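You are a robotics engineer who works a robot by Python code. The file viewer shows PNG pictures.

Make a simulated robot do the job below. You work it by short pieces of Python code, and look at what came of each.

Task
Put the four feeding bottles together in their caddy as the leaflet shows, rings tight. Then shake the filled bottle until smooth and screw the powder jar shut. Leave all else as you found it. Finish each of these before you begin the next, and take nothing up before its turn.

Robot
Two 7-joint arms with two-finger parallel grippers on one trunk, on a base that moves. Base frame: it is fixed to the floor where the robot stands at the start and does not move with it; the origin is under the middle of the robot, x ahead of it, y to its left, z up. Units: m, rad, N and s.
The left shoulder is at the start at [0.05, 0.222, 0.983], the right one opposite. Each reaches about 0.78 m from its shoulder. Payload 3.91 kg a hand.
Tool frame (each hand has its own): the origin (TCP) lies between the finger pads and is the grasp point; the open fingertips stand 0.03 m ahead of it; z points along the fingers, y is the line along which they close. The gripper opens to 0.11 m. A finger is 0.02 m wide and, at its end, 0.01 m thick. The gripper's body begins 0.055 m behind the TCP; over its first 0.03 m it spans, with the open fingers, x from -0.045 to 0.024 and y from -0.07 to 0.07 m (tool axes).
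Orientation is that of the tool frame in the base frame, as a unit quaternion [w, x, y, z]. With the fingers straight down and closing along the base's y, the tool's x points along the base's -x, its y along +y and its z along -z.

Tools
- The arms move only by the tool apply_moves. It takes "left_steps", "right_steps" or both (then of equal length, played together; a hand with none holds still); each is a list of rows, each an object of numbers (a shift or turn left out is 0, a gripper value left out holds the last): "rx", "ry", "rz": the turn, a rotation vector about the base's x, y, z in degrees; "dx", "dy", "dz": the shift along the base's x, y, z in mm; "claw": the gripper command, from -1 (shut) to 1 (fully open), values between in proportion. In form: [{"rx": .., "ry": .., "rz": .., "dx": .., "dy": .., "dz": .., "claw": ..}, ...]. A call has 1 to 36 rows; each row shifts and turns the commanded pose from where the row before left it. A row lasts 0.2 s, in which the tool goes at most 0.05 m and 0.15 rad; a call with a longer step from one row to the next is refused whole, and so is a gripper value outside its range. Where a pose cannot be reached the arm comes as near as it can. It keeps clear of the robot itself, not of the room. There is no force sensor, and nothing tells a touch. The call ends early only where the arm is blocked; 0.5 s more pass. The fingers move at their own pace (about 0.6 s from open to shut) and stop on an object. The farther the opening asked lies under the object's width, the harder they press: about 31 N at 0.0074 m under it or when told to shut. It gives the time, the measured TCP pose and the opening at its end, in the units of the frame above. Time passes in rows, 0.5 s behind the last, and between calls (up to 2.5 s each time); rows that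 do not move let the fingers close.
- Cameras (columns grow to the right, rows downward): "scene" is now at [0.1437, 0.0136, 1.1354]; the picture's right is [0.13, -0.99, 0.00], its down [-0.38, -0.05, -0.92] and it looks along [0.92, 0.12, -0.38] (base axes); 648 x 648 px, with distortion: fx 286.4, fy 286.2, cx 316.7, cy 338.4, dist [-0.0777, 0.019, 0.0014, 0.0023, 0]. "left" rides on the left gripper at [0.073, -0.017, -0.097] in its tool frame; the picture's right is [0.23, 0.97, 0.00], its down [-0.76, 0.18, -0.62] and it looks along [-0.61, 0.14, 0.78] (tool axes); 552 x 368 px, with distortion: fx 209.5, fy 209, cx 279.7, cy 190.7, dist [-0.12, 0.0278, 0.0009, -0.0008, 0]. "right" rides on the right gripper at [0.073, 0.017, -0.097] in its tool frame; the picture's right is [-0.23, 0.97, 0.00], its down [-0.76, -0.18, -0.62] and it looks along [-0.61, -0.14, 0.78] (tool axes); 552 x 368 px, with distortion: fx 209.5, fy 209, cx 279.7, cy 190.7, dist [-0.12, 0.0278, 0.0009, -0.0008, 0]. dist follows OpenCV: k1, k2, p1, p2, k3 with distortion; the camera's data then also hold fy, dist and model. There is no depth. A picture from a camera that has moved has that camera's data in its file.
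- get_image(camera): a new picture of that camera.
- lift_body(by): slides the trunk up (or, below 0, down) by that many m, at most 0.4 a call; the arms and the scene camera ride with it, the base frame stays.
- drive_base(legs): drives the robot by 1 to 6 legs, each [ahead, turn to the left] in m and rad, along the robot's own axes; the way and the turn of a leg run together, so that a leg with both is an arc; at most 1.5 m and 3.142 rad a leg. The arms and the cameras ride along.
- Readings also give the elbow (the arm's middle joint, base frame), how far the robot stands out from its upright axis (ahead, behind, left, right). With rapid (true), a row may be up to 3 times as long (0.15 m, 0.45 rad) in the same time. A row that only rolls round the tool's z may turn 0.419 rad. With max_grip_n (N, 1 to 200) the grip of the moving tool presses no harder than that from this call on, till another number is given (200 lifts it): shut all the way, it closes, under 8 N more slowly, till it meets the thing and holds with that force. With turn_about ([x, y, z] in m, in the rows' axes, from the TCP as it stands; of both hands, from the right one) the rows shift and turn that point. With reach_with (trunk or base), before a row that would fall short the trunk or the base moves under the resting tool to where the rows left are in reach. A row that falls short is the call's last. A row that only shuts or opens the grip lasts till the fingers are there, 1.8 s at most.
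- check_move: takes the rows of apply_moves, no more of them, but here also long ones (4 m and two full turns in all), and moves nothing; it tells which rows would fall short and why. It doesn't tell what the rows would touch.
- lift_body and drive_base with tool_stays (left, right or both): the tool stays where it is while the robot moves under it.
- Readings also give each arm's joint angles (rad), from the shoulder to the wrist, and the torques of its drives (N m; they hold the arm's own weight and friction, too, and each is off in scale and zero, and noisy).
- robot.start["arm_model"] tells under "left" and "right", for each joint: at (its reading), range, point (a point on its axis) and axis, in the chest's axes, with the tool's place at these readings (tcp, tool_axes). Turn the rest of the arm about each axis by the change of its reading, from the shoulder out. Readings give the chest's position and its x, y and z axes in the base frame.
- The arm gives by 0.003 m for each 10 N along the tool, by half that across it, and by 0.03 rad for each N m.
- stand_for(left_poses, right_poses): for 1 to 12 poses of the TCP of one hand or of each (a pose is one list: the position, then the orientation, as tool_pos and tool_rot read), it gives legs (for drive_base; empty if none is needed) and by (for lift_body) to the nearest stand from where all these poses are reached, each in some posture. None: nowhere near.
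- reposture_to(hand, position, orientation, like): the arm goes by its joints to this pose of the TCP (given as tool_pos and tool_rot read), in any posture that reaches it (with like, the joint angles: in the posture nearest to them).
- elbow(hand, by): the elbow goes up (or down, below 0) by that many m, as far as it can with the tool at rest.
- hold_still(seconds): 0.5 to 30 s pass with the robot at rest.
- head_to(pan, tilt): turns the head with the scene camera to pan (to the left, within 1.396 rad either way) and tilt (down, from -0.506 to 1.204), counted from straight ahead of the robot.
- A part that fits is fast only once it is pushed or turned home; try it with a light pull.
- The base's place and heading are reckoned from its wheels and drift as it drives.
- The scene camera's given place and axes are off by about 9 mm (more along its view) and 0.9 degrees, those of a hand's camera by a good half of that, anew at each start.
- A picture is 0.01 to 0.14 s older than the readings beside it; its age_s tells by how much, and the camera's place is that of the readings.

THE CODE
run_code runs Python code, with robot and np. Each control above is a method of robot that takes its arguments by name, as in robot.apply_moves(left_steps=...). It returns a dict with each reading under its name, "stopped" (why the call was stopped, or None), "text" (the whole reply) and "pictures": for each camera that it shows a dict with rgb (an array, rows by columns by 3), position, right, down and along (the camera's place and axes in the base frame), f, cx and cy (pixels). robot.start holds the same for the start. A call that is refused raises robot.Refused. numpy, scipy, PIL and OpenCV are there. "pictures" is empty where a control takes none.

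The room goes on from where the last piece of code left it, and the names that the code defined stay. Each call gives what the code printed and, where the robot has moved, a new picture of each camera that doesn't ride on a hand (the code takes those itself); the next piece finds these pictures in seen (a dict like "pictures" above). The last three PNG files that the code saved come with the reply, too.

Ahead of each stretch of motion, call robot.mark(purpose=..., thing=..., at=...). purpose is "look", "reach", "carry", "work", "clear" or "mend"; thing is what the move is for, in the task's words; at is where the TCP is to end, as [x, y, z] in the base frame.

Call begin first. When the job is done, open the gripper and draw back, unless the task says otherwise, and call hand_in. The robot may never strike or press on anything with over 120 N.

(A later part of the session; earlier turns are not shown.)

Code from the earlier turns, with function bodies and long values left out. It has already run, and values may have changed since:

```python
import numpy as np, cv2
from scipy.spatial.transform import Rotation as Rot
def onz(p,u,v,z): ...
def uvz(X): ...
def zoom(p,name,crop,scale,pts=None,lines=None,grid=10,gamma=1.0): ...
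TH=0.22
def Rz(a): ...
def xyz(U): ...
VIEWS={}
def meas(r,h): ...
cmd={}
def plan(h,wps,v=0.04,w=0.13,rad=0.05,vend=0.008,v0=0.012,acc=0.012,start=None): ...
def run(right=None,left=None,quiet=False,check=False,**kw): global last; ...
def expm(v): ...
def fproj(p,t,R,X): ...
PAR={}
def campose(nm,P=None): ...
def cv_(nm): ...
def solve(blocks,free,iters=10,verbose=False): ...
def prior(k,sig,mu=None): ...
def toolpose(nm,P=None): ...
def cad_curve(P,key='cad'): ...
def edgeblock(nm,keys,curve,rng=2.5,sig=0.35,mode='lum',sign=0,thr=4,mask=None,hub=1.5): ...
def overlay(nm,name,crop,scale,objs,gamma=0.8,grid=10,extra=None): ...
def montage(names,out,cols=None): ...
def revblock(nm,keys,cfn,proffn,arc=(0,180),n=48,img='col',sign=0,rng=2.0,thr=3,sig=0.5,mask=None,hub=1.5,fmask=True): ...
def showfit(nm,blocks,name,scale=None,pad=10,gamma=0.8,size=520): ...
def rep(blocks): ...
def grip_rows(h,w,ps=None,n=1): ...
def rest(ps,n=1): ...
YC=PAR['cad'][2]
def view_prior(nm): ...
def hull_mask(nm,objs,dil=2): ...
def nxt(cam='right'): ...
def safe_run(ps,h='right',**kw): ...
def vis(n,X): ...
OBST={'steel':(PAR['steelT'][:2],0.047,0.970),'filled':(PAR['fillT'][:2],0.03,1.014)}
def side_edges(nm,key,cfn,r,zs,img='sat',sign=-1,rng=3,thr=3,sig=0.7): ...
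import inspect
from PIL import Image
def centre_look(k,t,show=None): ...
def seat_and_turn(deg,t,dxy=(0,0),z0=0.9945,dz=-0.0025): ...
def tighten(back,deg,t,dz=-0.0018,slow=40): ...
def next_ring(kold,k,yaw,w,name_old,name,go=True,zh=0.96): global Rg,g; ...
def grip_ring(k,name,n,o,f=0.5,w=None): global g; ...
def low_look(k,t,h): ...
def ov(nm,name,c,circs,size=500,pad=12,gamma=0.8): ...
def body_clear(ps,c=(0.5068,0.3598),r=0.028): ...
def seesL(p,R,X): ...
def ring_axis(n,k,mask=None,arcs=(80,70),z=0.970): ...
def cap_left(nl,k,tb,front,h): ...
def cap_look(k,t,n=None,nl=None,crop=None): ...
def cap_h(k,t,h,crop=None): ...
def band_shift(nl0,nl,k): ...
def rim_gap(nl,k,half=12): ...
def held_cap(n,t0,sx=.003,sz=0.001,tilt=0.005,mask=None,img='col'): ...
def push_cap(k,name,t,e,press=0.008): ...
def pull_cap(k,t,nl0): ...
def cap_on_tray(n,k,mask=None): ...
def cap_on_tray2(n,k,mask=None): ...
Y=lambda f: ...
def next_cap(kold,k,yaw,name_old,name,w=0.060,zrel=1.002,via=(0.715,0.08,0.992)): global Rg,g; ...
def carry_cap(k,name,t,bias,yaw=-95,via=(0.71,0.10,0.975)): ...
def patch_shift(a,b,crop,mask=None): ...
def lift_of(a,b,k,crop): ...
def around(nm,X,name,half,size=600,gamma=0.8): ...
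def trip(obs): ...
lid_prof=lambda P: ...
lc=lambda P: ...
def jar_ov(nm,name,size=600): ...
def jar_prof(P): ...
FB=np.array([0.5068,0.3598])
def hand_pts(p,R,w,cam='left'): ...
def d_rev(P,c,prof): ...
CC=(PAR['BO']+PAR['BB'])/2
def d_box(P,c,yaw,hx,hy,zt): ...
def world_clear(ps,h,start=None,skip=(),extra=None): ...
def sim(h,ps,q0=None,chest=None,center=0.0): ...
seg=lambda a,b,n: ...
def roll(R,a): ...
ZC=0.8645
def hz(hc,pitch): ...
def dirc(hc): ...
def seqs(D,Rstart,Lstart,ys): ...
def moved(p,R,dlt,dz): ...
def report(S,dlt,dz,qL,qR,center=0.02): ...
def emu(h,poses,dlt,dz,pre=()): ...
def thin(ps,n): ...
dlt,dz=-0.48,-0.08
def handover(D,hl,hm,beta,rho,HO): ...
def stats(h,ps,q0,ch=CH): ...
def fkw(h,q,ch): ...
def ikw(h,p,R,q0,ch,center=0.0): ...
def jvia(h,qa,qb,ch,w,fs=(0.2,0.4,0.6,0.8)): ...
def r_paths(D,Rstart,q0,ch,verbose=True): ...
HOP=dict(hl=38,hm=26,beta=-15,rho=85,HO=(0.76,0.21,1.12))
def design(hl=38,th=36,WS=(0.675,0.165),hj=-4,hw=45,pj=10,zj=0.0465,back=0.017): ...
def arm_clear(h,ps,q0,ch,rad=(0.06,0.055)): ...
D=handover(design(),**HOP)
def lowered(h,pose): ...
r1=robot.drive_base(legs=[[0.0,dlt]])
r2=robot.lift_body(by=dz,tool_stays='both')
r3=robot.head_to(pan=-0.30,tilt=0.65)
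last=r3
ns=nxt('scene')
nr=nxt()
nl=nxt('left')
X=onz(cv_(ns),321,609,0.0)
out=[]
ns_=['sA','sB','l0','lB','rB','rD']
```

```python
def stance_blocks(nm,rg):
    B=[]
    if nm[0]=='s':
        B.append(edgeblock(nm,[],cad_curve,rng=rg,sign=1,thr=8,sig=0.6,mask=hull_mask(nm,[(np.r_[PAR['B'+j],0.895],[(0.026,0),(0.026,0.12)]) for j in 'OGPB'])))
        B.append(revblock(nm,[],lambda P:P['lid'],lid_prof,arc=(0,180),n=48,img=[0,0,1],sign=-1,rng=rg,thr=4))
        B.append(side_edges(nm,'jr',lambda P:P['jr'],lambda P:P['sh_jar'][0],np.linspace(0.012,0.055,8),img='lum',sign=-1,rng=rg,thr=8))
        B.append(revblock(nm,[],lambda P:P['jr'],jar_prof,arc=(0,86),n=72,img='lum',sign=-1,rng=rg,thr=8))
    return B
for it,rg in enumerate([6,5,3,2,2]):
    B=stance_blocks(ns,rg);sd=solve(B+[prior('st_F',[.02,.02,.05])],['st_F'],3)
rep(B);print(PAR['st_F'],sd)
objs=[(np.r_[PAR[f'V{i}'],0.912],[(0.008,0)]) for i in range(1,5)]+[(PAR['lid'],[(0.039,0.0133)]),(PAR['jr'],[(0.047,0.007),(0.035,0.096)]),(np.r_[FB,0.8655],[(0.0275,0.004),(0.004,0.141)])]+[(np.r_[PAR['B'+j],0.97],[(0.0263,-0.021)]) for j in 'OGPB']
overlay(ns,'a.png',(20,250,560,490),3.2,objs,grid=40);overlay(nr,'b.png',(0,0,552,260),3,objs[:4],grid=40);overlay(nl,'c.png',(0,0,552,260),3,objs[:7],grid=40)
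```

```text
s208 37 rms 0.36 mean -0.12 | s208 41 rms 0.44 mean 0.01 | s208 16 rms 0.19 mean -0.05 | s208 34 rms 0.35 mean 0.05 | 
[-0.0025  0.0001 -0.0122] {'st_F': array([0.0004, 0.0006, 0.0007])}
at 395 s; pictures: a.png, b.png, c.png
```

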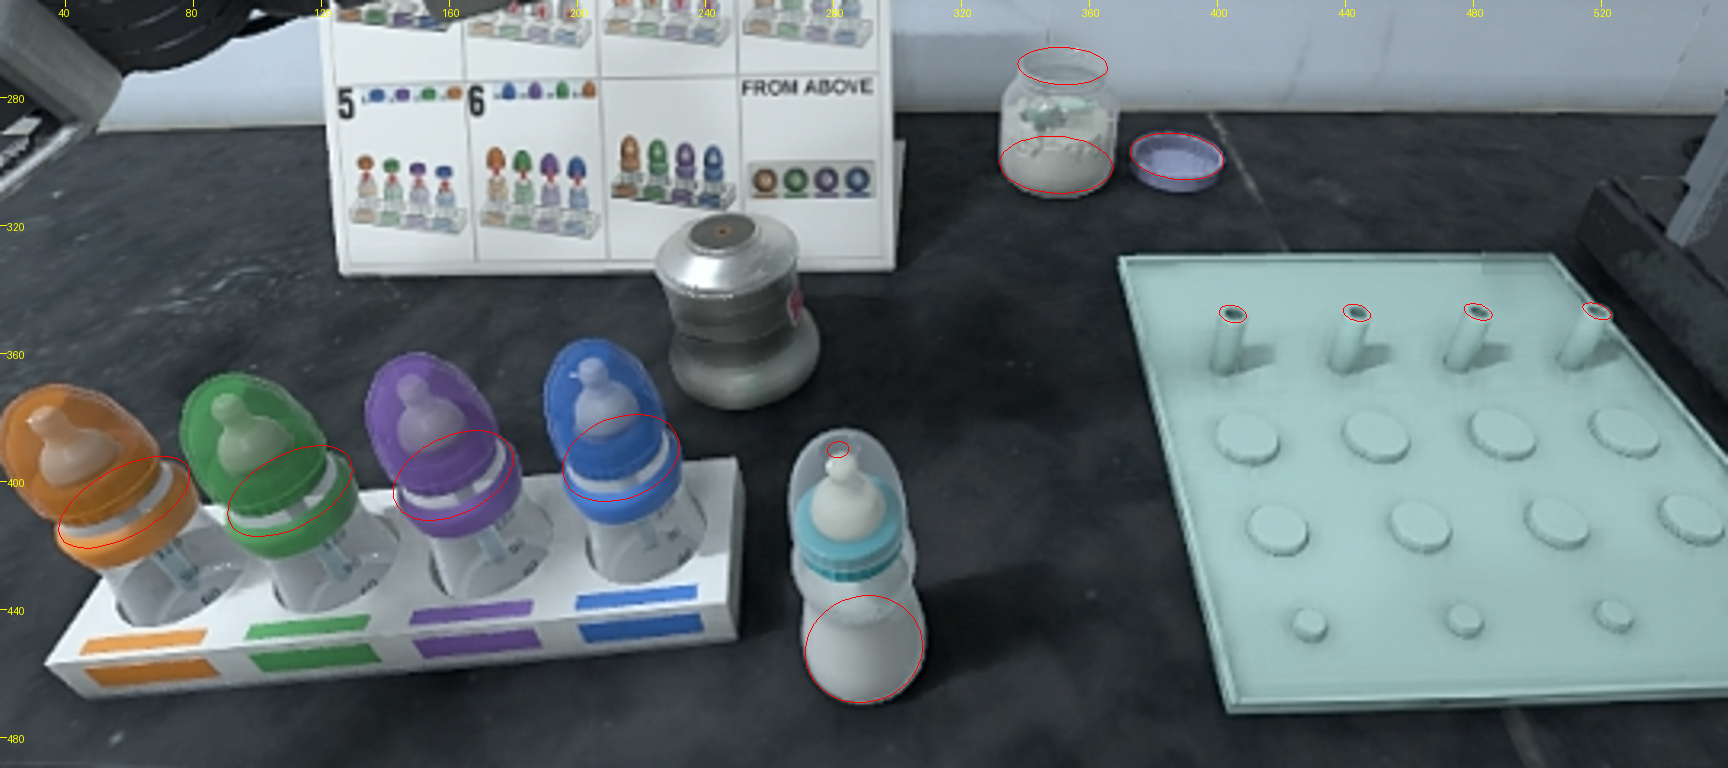

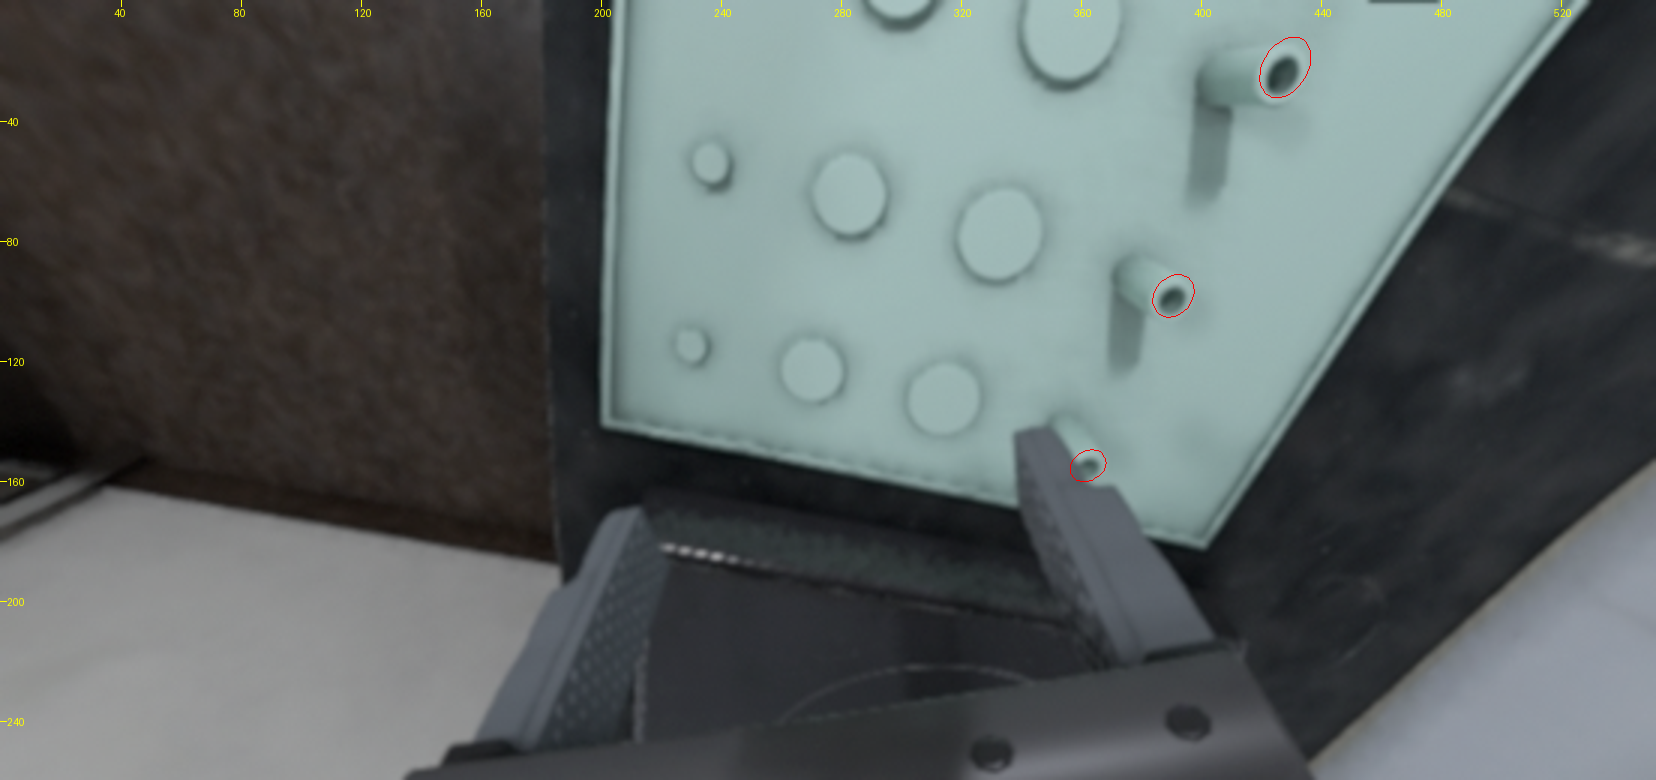

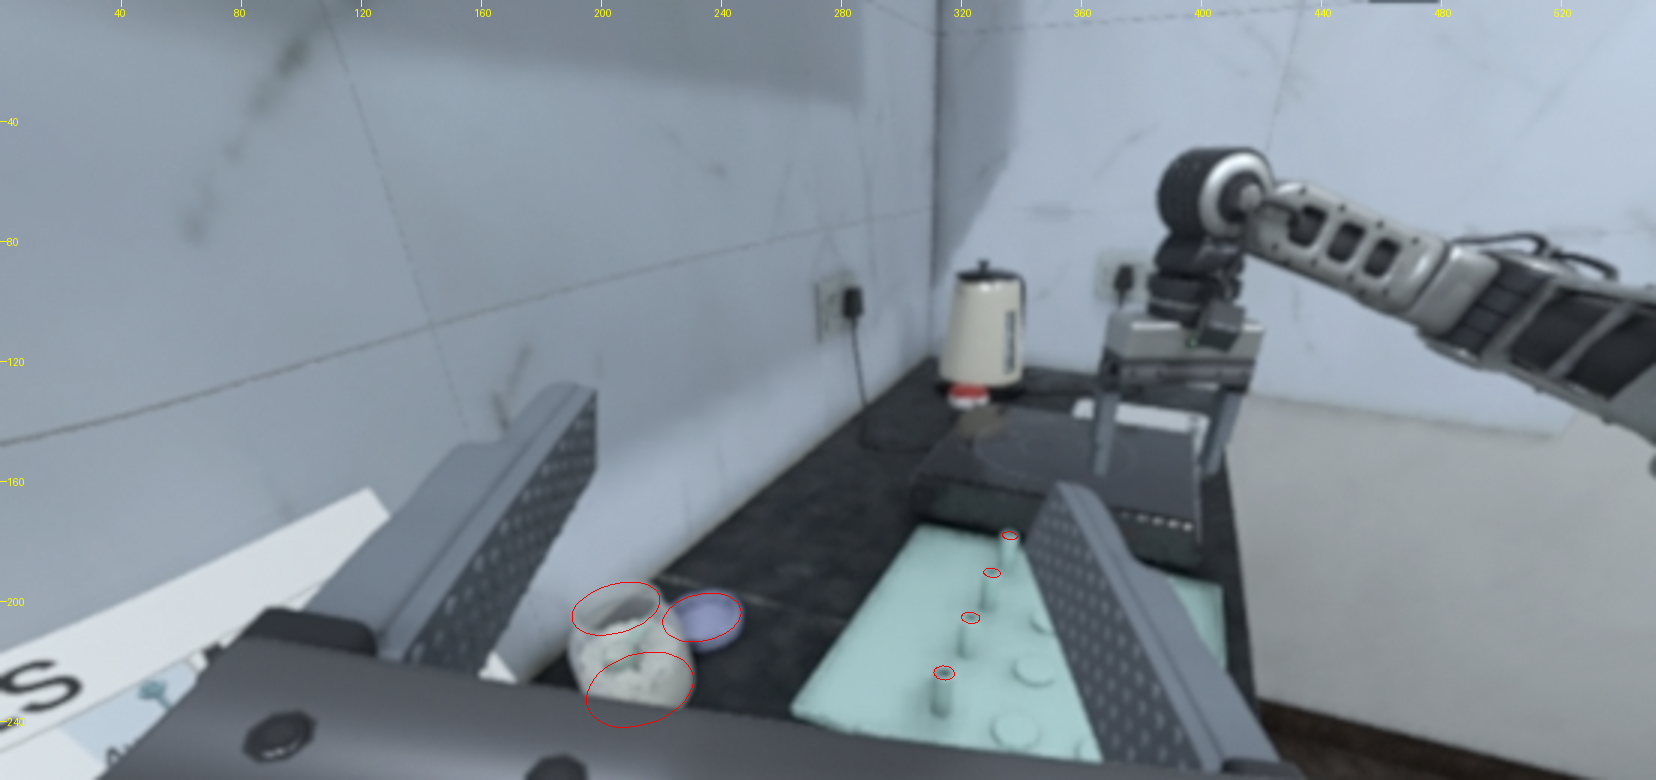

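```python
sF=PAR['st_F'].copy();Zi=Rz(-sF[2])
def tf(X): X=np.array(X,float);Y=X.copy();Y[:2]=Zi[:2,:2]@(X[:2]-sF[:2]);return Y
for kx in['BO','BG','BP','BB','V1','V2','V3','V4','lid','jr','trayBL','trayFL','trayFR','lfBL','lfBR','lfTR','steelT']: PAR[kx]=tf(PAR[kx])
FB=tf(FB);CC=tf(CC);YC-=sF[2];TH-=sF[2];OBST['steel']=(tf(OBST['steel'][0]),)+OBST['steel'][1:]
inv=np.r_[-(Zi[:2,:2]@sF[:2]),-sF[2]];s0=PAR['st_0']
PAR['st_0']=np.r_[Zi[:2,:2]@s0[:2]+inv[:2],s0[2]+inv[2]];PAR['st_D']=inv;PAR['st_F']=np.zeros(3)
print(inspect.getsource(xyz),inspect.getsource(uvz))
BC=np.array([0.1682,0.2348,0]);CH=(np.array([0.1688,0.2329,1.1458]),Rz(0.5155))
for h,nm in[('right',nr),('left',nl)]:
    x,R=meas(last,h);Rn=Rz(-0.4605)@cmd[h][1];print(h,x,toolpose(nm)[0],np.degrees(Rot.from_matrix(R@Rn.T).as_rotvec()).round(2))
    cmd[h]=[x.copy(),Rn,cmd[h][2]]
LID=np.r_[PAR['lid'][:2],ZC];JAR=np.r_[PAR['jr'][:2],ZC];JAR0=JAR.copy();print(uvz(LID),uvz(JAR),uvz(BC),np.degrees(0.5155-TH))
D=handover(design(),**HOP);gl,Rl=D['gl']
ex={'jar':(JAR[:2],[(0.0475,0.8645),(0.0475,0.93),(0.035,0.945),(0.035,0.961)]),'lid':(LID[:2],[(0.039,0.8645),(0.039,0.879)])}
pre=gl+[0,0,0.04]-0.012*Rl[:,2]
ps=plan('right',[(gl+[0,0,0.085]-0.045*Rl[:,2],Rl,0.094),(pre,Rl,0.094)],v=0.045,rad=0.04)
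q,s=stats('right',ps,np.array(last['right_joint angles']),CH);print(s,world_clear(ps,'right',extra=ex),arm_clear('right',ps,last['right_joint angles'],CH))
r=run(right=ps+plan('right',[(gl,Rl)],start=ps[-1]),check=True)
```

```text
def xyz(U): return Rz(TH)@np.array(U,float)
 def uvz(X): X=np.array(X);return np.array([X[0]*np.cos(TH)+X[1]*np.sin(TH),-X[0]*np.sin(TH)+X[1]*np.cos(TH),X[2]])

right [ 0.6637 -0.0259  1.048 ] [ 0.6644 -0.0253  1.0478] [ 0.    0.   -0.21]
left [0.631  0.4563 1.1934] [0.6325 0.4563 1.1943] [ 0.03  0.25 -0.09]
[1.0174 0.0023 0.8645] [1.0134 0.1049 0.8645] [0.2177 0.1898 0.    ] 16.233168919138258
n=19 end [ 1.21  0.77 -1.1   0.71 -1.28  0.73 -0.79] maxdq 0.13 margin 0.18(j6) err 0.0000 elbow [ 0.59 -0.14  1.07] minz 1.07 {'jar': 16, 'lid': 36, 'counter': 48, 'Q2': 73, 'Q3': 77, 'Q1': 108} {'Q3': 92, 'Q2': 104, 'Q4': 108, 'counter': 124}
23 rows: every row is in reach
at 395 s; pictures: scene
```

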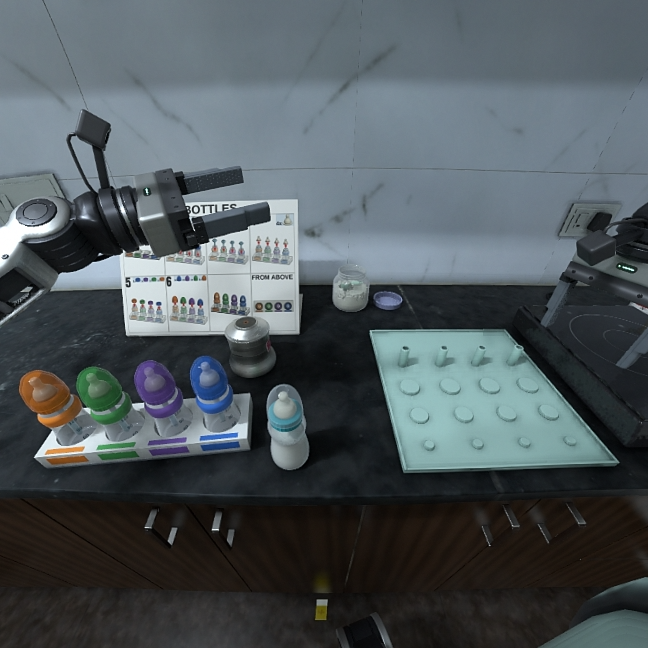

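```python
HOP['hl']=40;D=handover(design(hl=40),**HOP);gl,Rl=D['gl'];pre=gl+[0,0,0.036]-0.012*Rl[:,2]
ps=plan('right',[(gl+[0,0,0.085]-0.045*Rl[:,2],Rl,0.092),(pre,Rl,0.092)],v=0.045,rad=0.04,vend=0.005)
ck=run(right=ps+plan('right',[(gl-[0,0,0.004],Rl)],start=ps[-1]),check=True);assert 'every row' in ck['text']
robot.mark(purpose="reach",thing="powder jar's lid",at=[float(v) for v in gl])
r=safe_run(ps)
nr=nxt();ns=nxt('scene');nl=nxt('left')
overlay(nr,'r.png',(100,20,400,260),5,[(PAR['lid'],[(0.039,0.0133),(0.039,0.001)]),(PAR['jr'],[(0.047,0.007),(0.047,0.066),(0.035,0.096)])],grid=20)
```

```text
23 rows: every row is in reach
t=399.4 right pos [0.9727 0.2145 0.9349] err mm [-0.1  0.7 -0.4] deg [-0.05 -0.08  0.01] w 0.0917
   q [ 1.23  0.75 -1.14  0.64 -1.18  0.74 -0.91] tau [22.04  3.09  5.13  0.42  0.43 -0.14  0.17] elb [0.61 0.01 1.08] chest z 1.1487
at 400 s; pictures: scene, r.png
```

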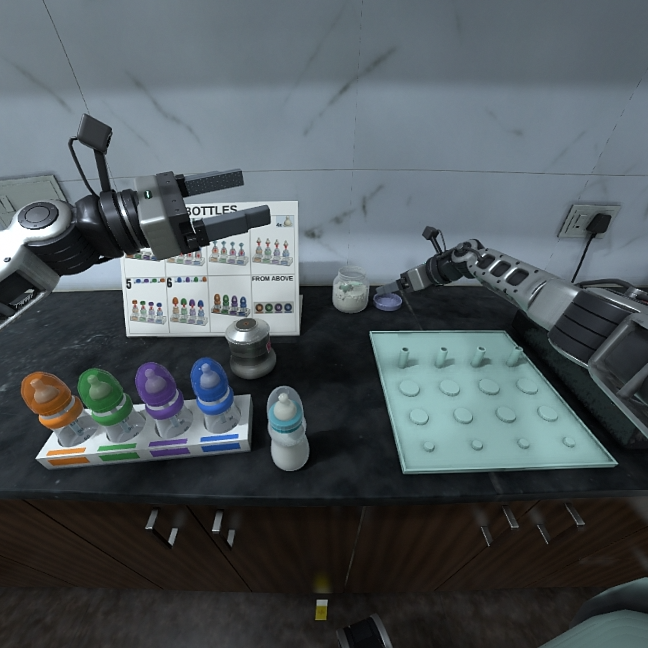

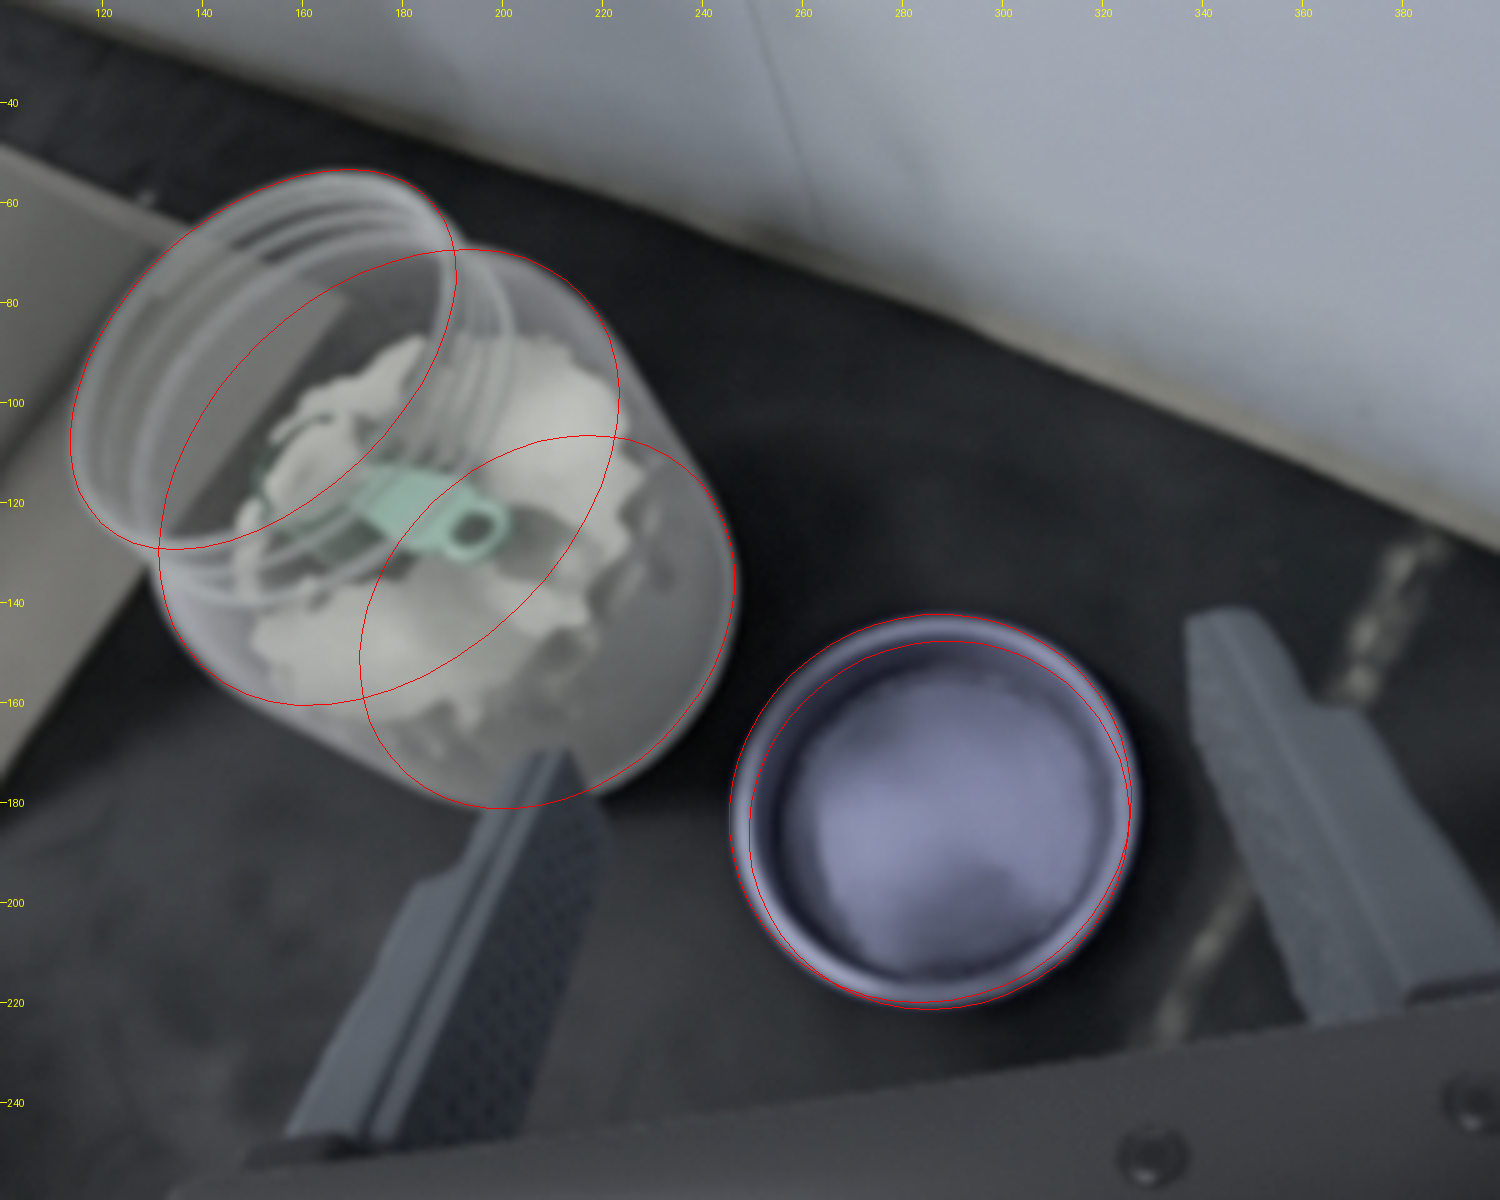

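```python
VL2=['r3','r7','r13','r22','s52','s208',nr,nl]
for it in range(3):
    Bk=[revblock(nm,['lid','sh_lid'],lc,lid_prof,arc=(0,180),n=72,img=[0,0,1],sign=-1,rng=2,thr=4) for nm in VL2[:-1]]
    Bk+=[revblock(nm,['lid','sh_lid'],lc,lambda P:[P['sh_lid'][3],P['sh_lid'][1]],arc=(0,180),n=72,img=[0,0,1],sign=1,rng=1.5,thr=4) for nm in['r3','r13','r7',nr]]
    sd=solve(Bk+[(['sh_lid'],lambda P:np.array([(P['sh_lid'][0]-P['sh_lid'][2]-0.0005)/0.00003]),None)]+[view_prior(nm) for nm in VL2[:-1]],['lid','sh_lid']+['v_'+nm for nm in VL2[:-1]],3)
rep(Bk);print(PAR['lid'],PAR['sh_lid'],sd['lid'],sd['sh_lid'],'rim z',PAR['lid'][2]+PAR['sh_lid'][1])
x,R=toolpose(nr);print('tool',x,'cmd',cmd['right'][0],'lid base from tool',PAR['lid']-x,'in tool',R.T@(PAR['lid']-x))
showfit(nr,Bk,'r.png',size=700)
```

```text
r3 68 rms 0.31 mean -0.02 | r7 58 rms 0.44 mean -0.26 | r13 68 rms 0.42 mean -0.12 | r22 60 rms 0.17 mean -0.05 | s52 58 rms 0.13 mean -0.05 | s208 60 rms 0.12 mean -0.03 | r211 72 rms 0.15 mean 0.10 | r3 71 rms 0.27 mean 0.05 | r13 71 rms 0.20 mean 0.05 | r7 60 rms 0.40 mean 0.27 | r211 72 rms 0.25 mean -0.16 | 
[0.99   0.2355 0.8617] [0.0388 0.014  0.0382 0.0348] [0.0007 0.0004 0.0008] [0.0001 0.0002 0.0001 0.0001] rim z 0.8757023344057777
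tool [0.9736 0.2152 0.9354] cmd [0.9728 0.2138 0.9353] lid base from tool [ 0.0164  0.0203 -0.0736] in tool [-0.0442  0.0008  0.0644]
at 400 s; pictures: r.png
```

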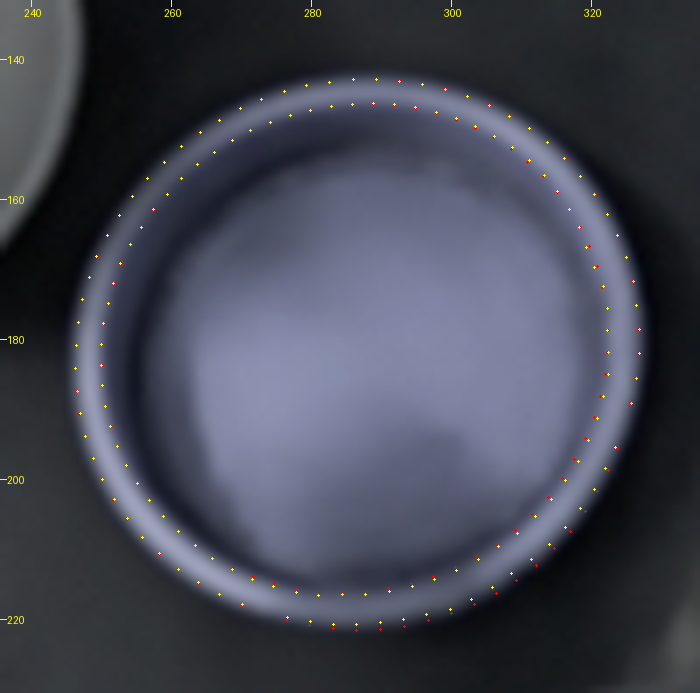

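```python
LH=0.014;LR=0.0388
tip=np.r_[PAR['lid'][:2]+[-0.0004,-0.0007],0.8645]+0.0005*dirc(40)
gl=tip-Rl@np.array([-0.010,0,0.030])
ps=rest(plan('right',[(gl+[0,0,0.012],Rl,0.091),(gl,Rl,0.091)],v=0.015,rad=0.008,vend=0.003),1)
print(gl,world_clear(ps,'right',extra=ex,skip=('counter',)))
r=safe_run(ps)
n1=nxt()
r=run(right=grip_rows('right',0.068))
nr=nxt()
zoom(VIEWS[n1],'a.png',(190,70,370,240),5,gamma=0.7);zoom(VIEWS[nr],'b.png',(190,70,370,240),5,gamma=0.7);montage(['a.png','b.png'],'r.png')
```

```text
[0.9789 0.2205 0.8902] {'lid': 6, 'jar': 10, 'Q3': 98, 'Q2': 106, 'Q1': 120, 'wall': 127}
t=402.0 right pos [0.9797 0.22   0.8906] err mm [ 0.8 -0.5  0.4] deg [-0.01 -0.05  0.15] w 0.0917
   q [ 1.21  0.56 -1.05  0.28 -1.09  0.78 -1.19] tau [22.34  2.82  2.66  0.83  0.59 -0.1   0.14] elb [0.61 0.06 1.07] chest z 1.1492
t=402.9 right pos [0.9797 0.2201 0.8904] err mm [ 0.8 -0.4  0.2] deg [-0.01 -0.17 -0.01] w 0.0744
   q [ 1.21  0.56 -1.05  0.28 -1.09  0.78 -1.19] tau [22.72  2.63  2.89  0.72  0.63 -0.09  0.12] elb [0.61 0.06 1.07] chest z 1.1492
at 403 s; pictures: scene, r.png
```

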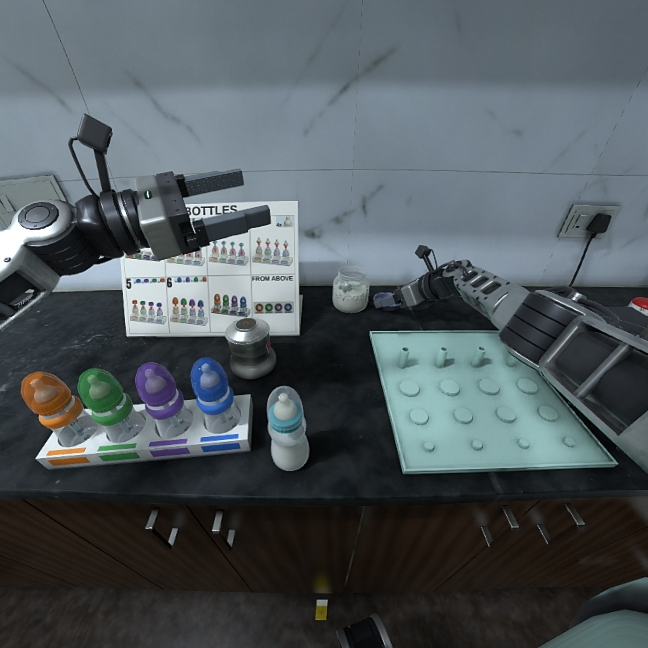

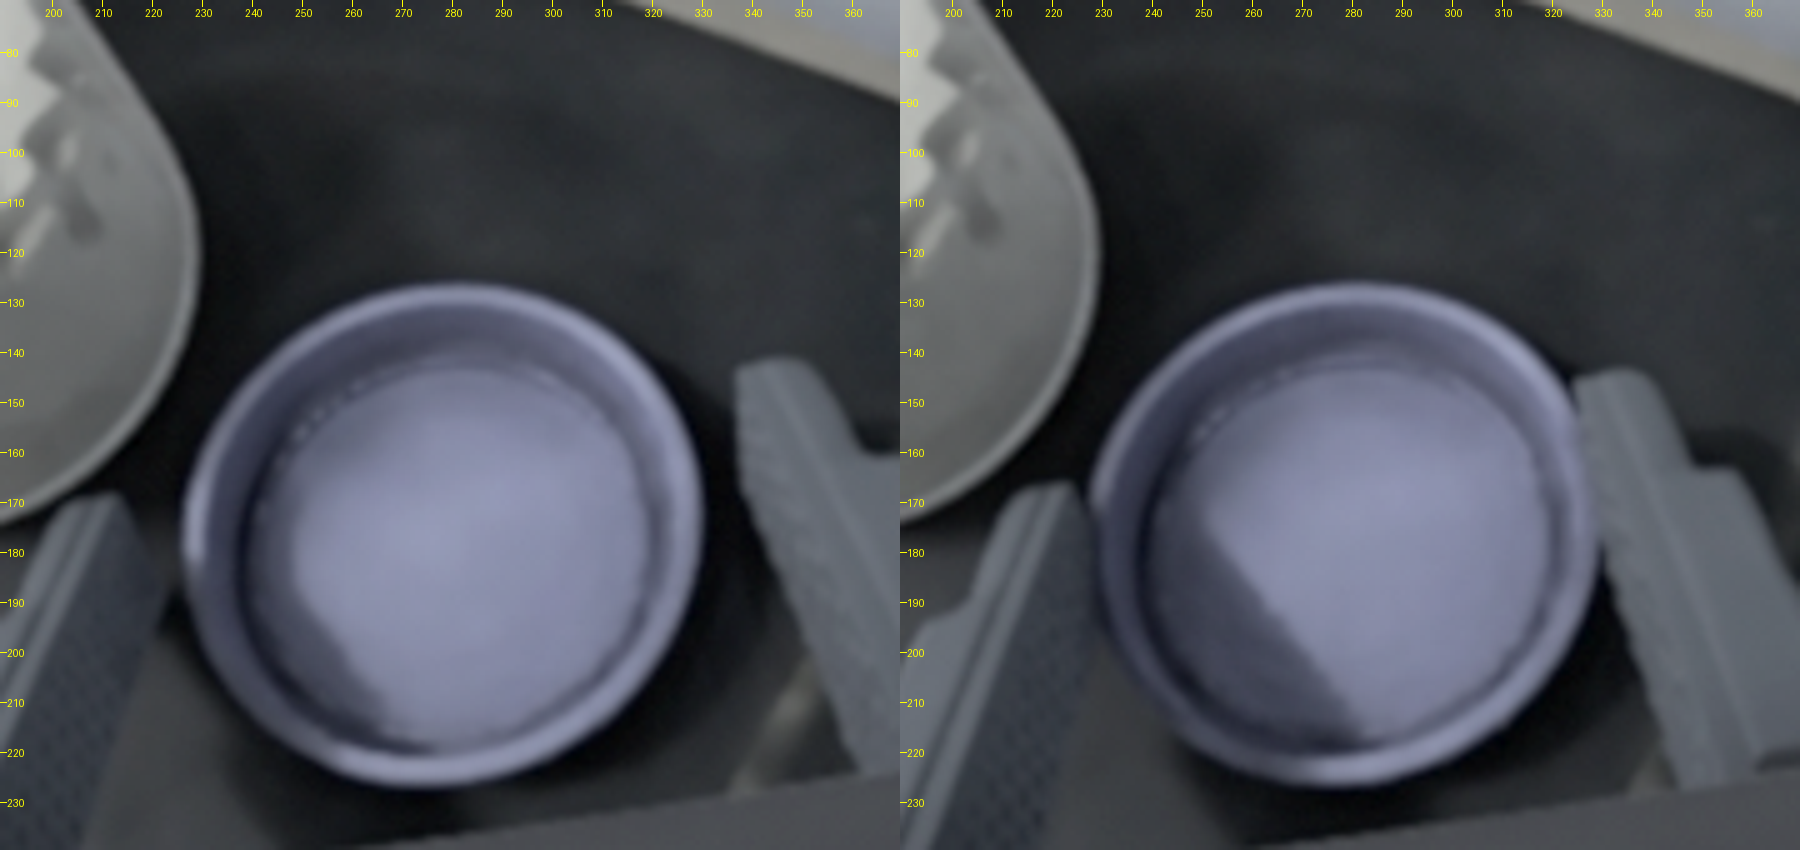

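```python
def frame_z(a,ref):
    a=a/np.linalg.norm(a);x=ref-a*(ref@a);x/=np.linalg.norm(x);return np.stack([x,np.cross(a,x),a],1)
def lid_in_R(n,t0,a0,sig=(.002,.001,.002),tilt=0.02,show=None):
    """rim centre and opening direction in the right tool"""
    x,R=toolpose(n);S0=frame_z(R@a0,R[:,1]);c0=x+R@t0;PAR['o']=np.zeros(5)
    pf=lambda P:(c0+P['o'][:3],S0@expm([P['o'][3],P['o'][4],0]))
    for it in range(4):
        rg=3 if it<2 else 1.5
        Bk=[revblock(n,['o'],pf,lambda P:[P['sh_lid'][0],0],arc=(0,180),n=96,img='col',sign=0,rng=rg,thr=4),
            revblock(n,['o'],pf,lambda P:[P['sh_lid'][3],0],arc=(0,180),n=96,img=[0,0,1],sign=1,rng=min(rg,2),thr=3)]
        solve(Bk+[(['o'],lambda P:np.r_[R.T@P['o'][:3]/np.array(sig),P['o'][3:]/tilt],None)],['o'],3)
    c,S=pf(PAR);rep(Bk);tt,aa=R.T@(c-x),R.T@S[:,2];print(n,'rim centre in tool',(tt*1000).round(1),'axis',aa.round(3),'turned by',np.degrees(np.arccos(np.clip(aa@a0,-1,1))).round(1))
    if show: showfit(n,Bk,show,size=700)
    return tt,aa
a0=Rl.T@np.array([0,0,1.]);t0=Rl.T@(np.r_[PAR['lid'][:2],0.8757]-gl);print(t0,a0)
tR,aR=lid_in_R(nr,t0,a0,tilt=0.004,show='r.png')
D['gl']=(gl,Rl);D['tl']=tR-aR*LH/2;D['al']=a0;D=handover(D,**HOP);rh,Rh=D['rh']
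print('L pre vs now',(D['lh'][0]-0.075*D['a']-cmd['left'][0])*1000,np.degrees(Rot.from_matrix(D['lh'][1]@cmd['left'][1].T).as_rotvec()))
q=np.array(last['right_joint angles']);CH=(np.array(last['chest position']),Rz(0.5155))
up=gl+[0,0,0.07]-0.025*Rl[:,2];qa,e=ikw('right',up,Rl,q,CH);qb,e=ikw('right',rh,Rh,[1.35,1.15,-1.35,2.0,-1.0,-0.1,0.75],CH);print(qa.round(2),qb.round(2),e)
ps=plan('right',[(gl+[0,0,0.02]-0.004*dirc(40),Rl),(up,Rl)]+jvia('right',qa,qb,CH,0.068)+[(rh,Rh)],v=0.04,w=0.12,rad=0.04,v0=0.006,vend=0.005)
print(stats('right',ps,q,CH)[1],world_clear(ps,'right',extra={'jar':ex['jar']}),arm_clear('right',ps,q,CH))
def lid_pts(p,R): 
    S=frame_z(R@aR,R[:,1]);c=p+R@tR;A=np.arange(0,6.28,0.3);return np.vstack([c+(np.stack([LR*np.cos(A),LR*np.sin(A),0*A+z],1))@S.T for z in(0,-LH)])
PL=hand_pts(*cmd['left'],'left')
from scipy.spatial.distance import cdist
print('lid-jar',min(d_rev(lid_pts(p,R),*ex['jar']) for p,R,w in ps),'to left hand',min(cdist(np.vstack([lid_pts(p,R),hand_pts(p,R,0.075,'right')]),PL).min() for p,R,w in ps))
r=run(right=ps,check=True)
```

```text
[-0.0008 -0.0001  0.0237] [ 0.809   0.     -0.5878]
r215 70 rms 0.39 mean 0.27 | r215 78 rms 0.69 mean -0.43 | 
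r215 rim centre in tool [-1.1 -0.2 21.8] axis [ 0.807  0.001 -0.59 ] turned by 0.2
L pre vs now [-0.4548  0.6694 -1.7344] [-0.      0.     -0.4195]
[ 1.28  0.84 -1.18  0.78 -1.23  0.78 -0.78] [ 1.46  1.19 -1.38  2.04 -0.96 -0.08  0.73] 1.5741466570726604e-06
n=20 end [ 1.47  1.19 -1.39  2.04 -0.97 -0.08  0.74] maxdq 0.14 margin 0.37(j4) err 0.0000 elbow [ 0.53 -0.23  1.14] minz 1.07 {'counter': 2, 'jar': 17, 'Q3': 99, 'Q2': 108, 'Q1': 119, 'Q4': 128} {'Q3': 64, 'Q2': 73, 'counter': 83, 'Q4': 92}
lid-jar 0.019402509063799242 to left hand 0.061561717109102396
20 rows: every row is in reach
at 403 s; pictures: scene, r.png
```

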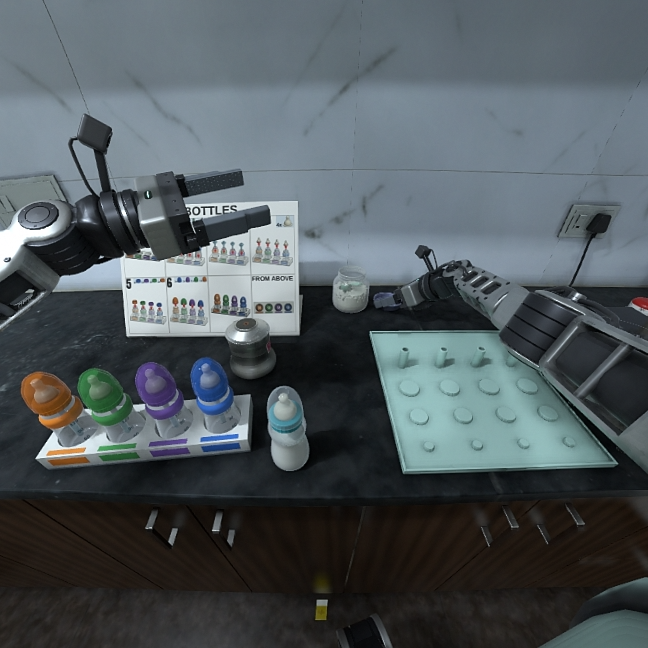

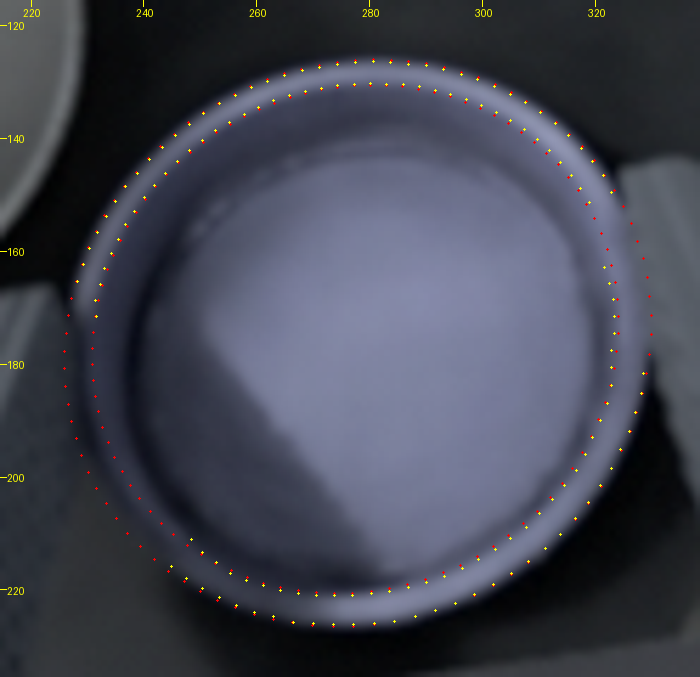

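```python
robot.mark(purpose="carry",thing="powder jar's lid (to the left hand, to turn it over)",at=[float(v) for v in rh])
p1=plan('right',[(gl+[0,0,0.025]-0.004*dirc(40),Rl)],v=0.015,v0=0.006,vend=0.012)
r=safe_run(p1)
nr=nxt();t2,a2=lid_in_R(nr,tR,a0,tilt=0.05)
assert np.linalg.norm(t2-tR)<0.002 and a2@a0>0.997 and r['right_width']>0.072
ps=plan('right',[(up,Rl)]+jvia('right',qa,qb,CH,0.068)+[(rh,Rh)],v=0.04,w=0.12,rad=0.04,vend=0.005)
r=safe_run(ps)
nr=nxt();nl=nxt('left');ns=nxt('scene');t2,a2=lid_in_R(nr,tR,a0,tilt=0.05,show='a.png')
zoom(VIEWS[nl],'b.png',(150,30,430,260),3.5,gamma=0.8,grid=20);montage(['a.png','b.png'],'r.png')
```

```text
t=404.1 right pos [0.9772 0.2174 0.9152] err mm [ 0.7  0.1 -0. ] deg [-0.05 -0.19 -0.15] w 0.0744
   q [ 1.21  0.68 -1.1   0.52 -1.15  0.75 -1.01] tau [22.88  2.44  4.54  0.14  0.63 -0.11  0.02] elb [0.61 0.03 1.07] chest z 1.1492
r216 69 rms 0.41 mean 0.28 | r216 80 rms 0.71 mean -0.39 | 
r216 rim centre in tool [-2.3 -0.2 23.1] axis [ 0.783  0.009 -0.622] turned by 2.5
t=408.7 right pos [0.6919 0.3542 1.1986] err mm [0.6 1.6 1.4] deg [ 0.19  0.15 -0.12] w 0.0734
   q [ 1.5   1.18 -1.42  2.04 -1.01 -0.09  0.8 ] tau [16.09  0.49  8.07 -0.95 -0.03 -0.51  0.03] elb [ 0.57 -0.1   1.14] chest z 1.1492
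r217 52 rms 0.32 mean 0.04 | r217 37 rms 0.79 mean -0.29 | 
r217 rim centre in tool [ 1.2 -1.6 20.4] axis [ 0.819 -0.096 -0.565] turned by 5.7
at 409 s; pictures: scene, r.png
```

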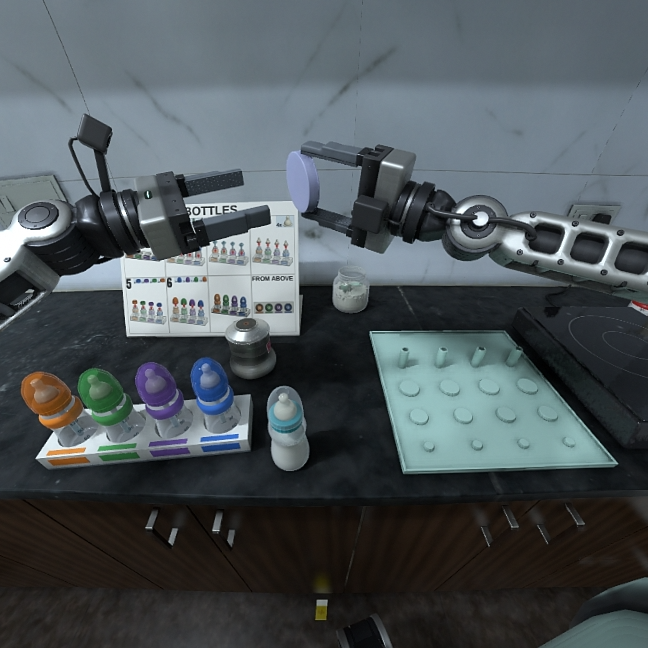

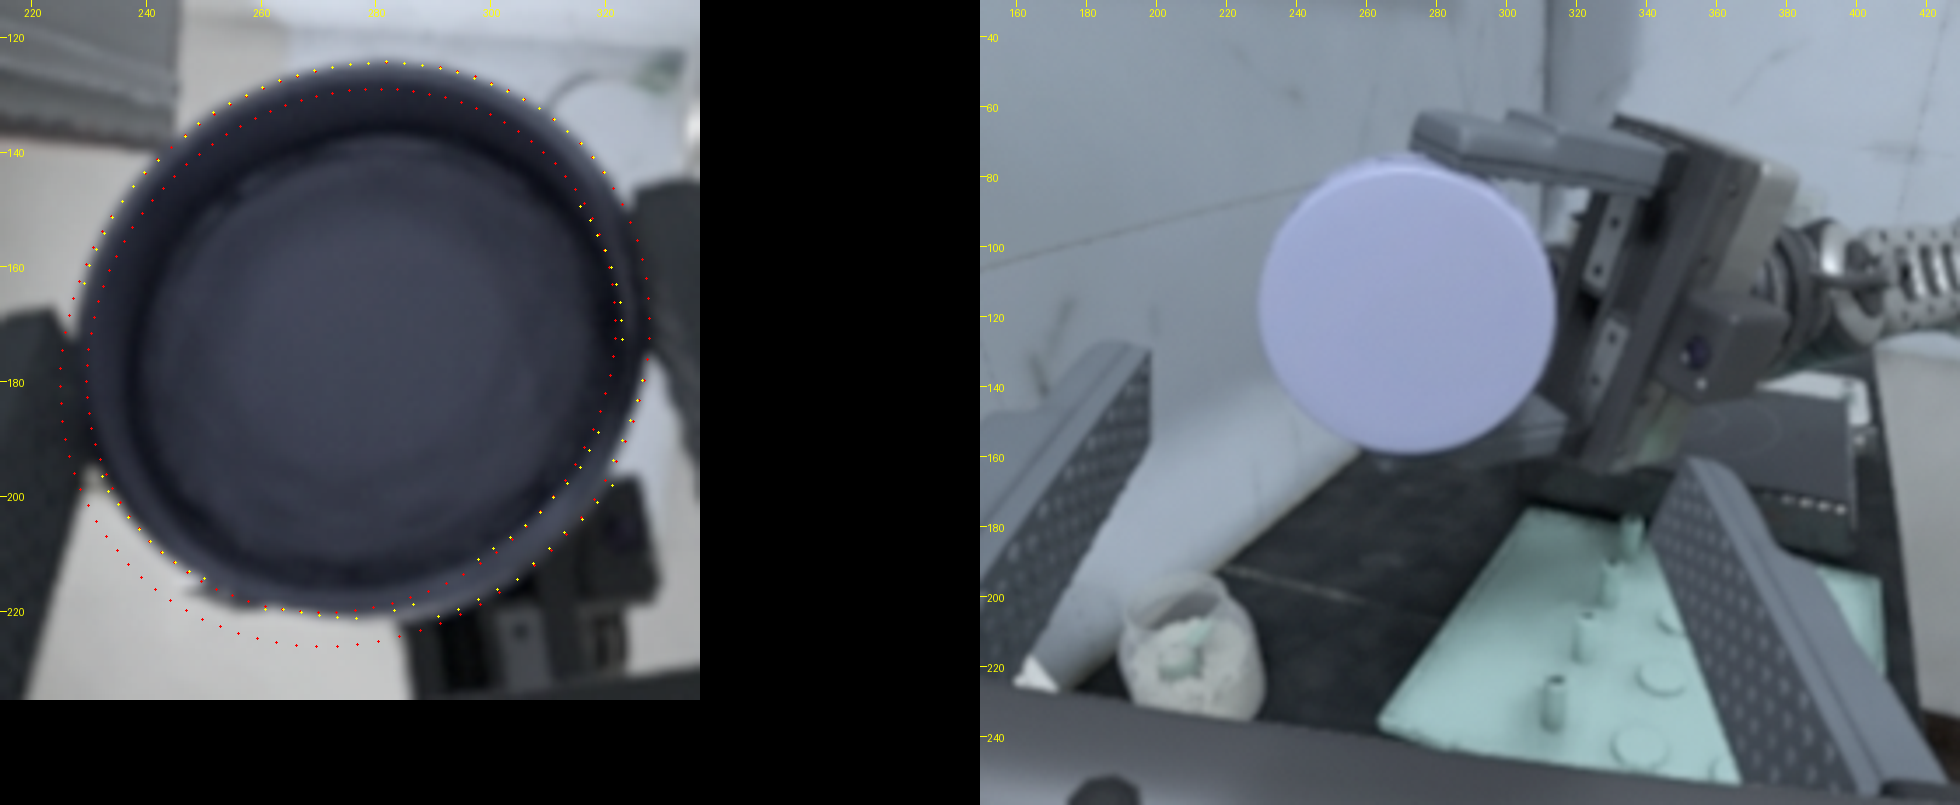

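```python
import inspect
zoom(VIEWS[nr],'a.png',(170,70,390,270),4,grid=20,gamma=0.8)
zoom(VIEWS[nl],'b.png',(180,30,360,210),5,grid=20,gamma=0.8)
Image.fromarray(VIEWS[ns]['rgb']).resize((972,972)).save('c.png')
print(PAR['sh_lid'],tR,a0)
print([k for k in VIEWS][-14:])
for n in [nr,nl]: print(n,toolpose(n))
```

```text
[0.0388 0.014  0.0382 0.0348] [-0.0011 -0.0002  0.0218] [ 0.809   0.     -0.5878]
['r206', 's207', 's208', 'r209', 'l210', 'r211', 's212', 'l213', 'r214', 'r215', 'r216', 'r217', 'l218', 's219']
r217 (array([0.6925, 0.3545, 1.1985]), array([[ 0.9359,  0.2526,  0.2454],
       [-0.2769,  0.0971,  0.956 ],
       [ 0.2176, -0.9627,  0.1608]]))
l218 (array([0.6327, 0.4572, 1.194 ]), array([[-0.2496, -0.7443,  0.6194],
       [-0.0976, -0.6171, -0.7808],
       [ 0.9634, -0.2554,  0.0814]]))
at 409 s; pictures: a.png, b.png, c.png
```

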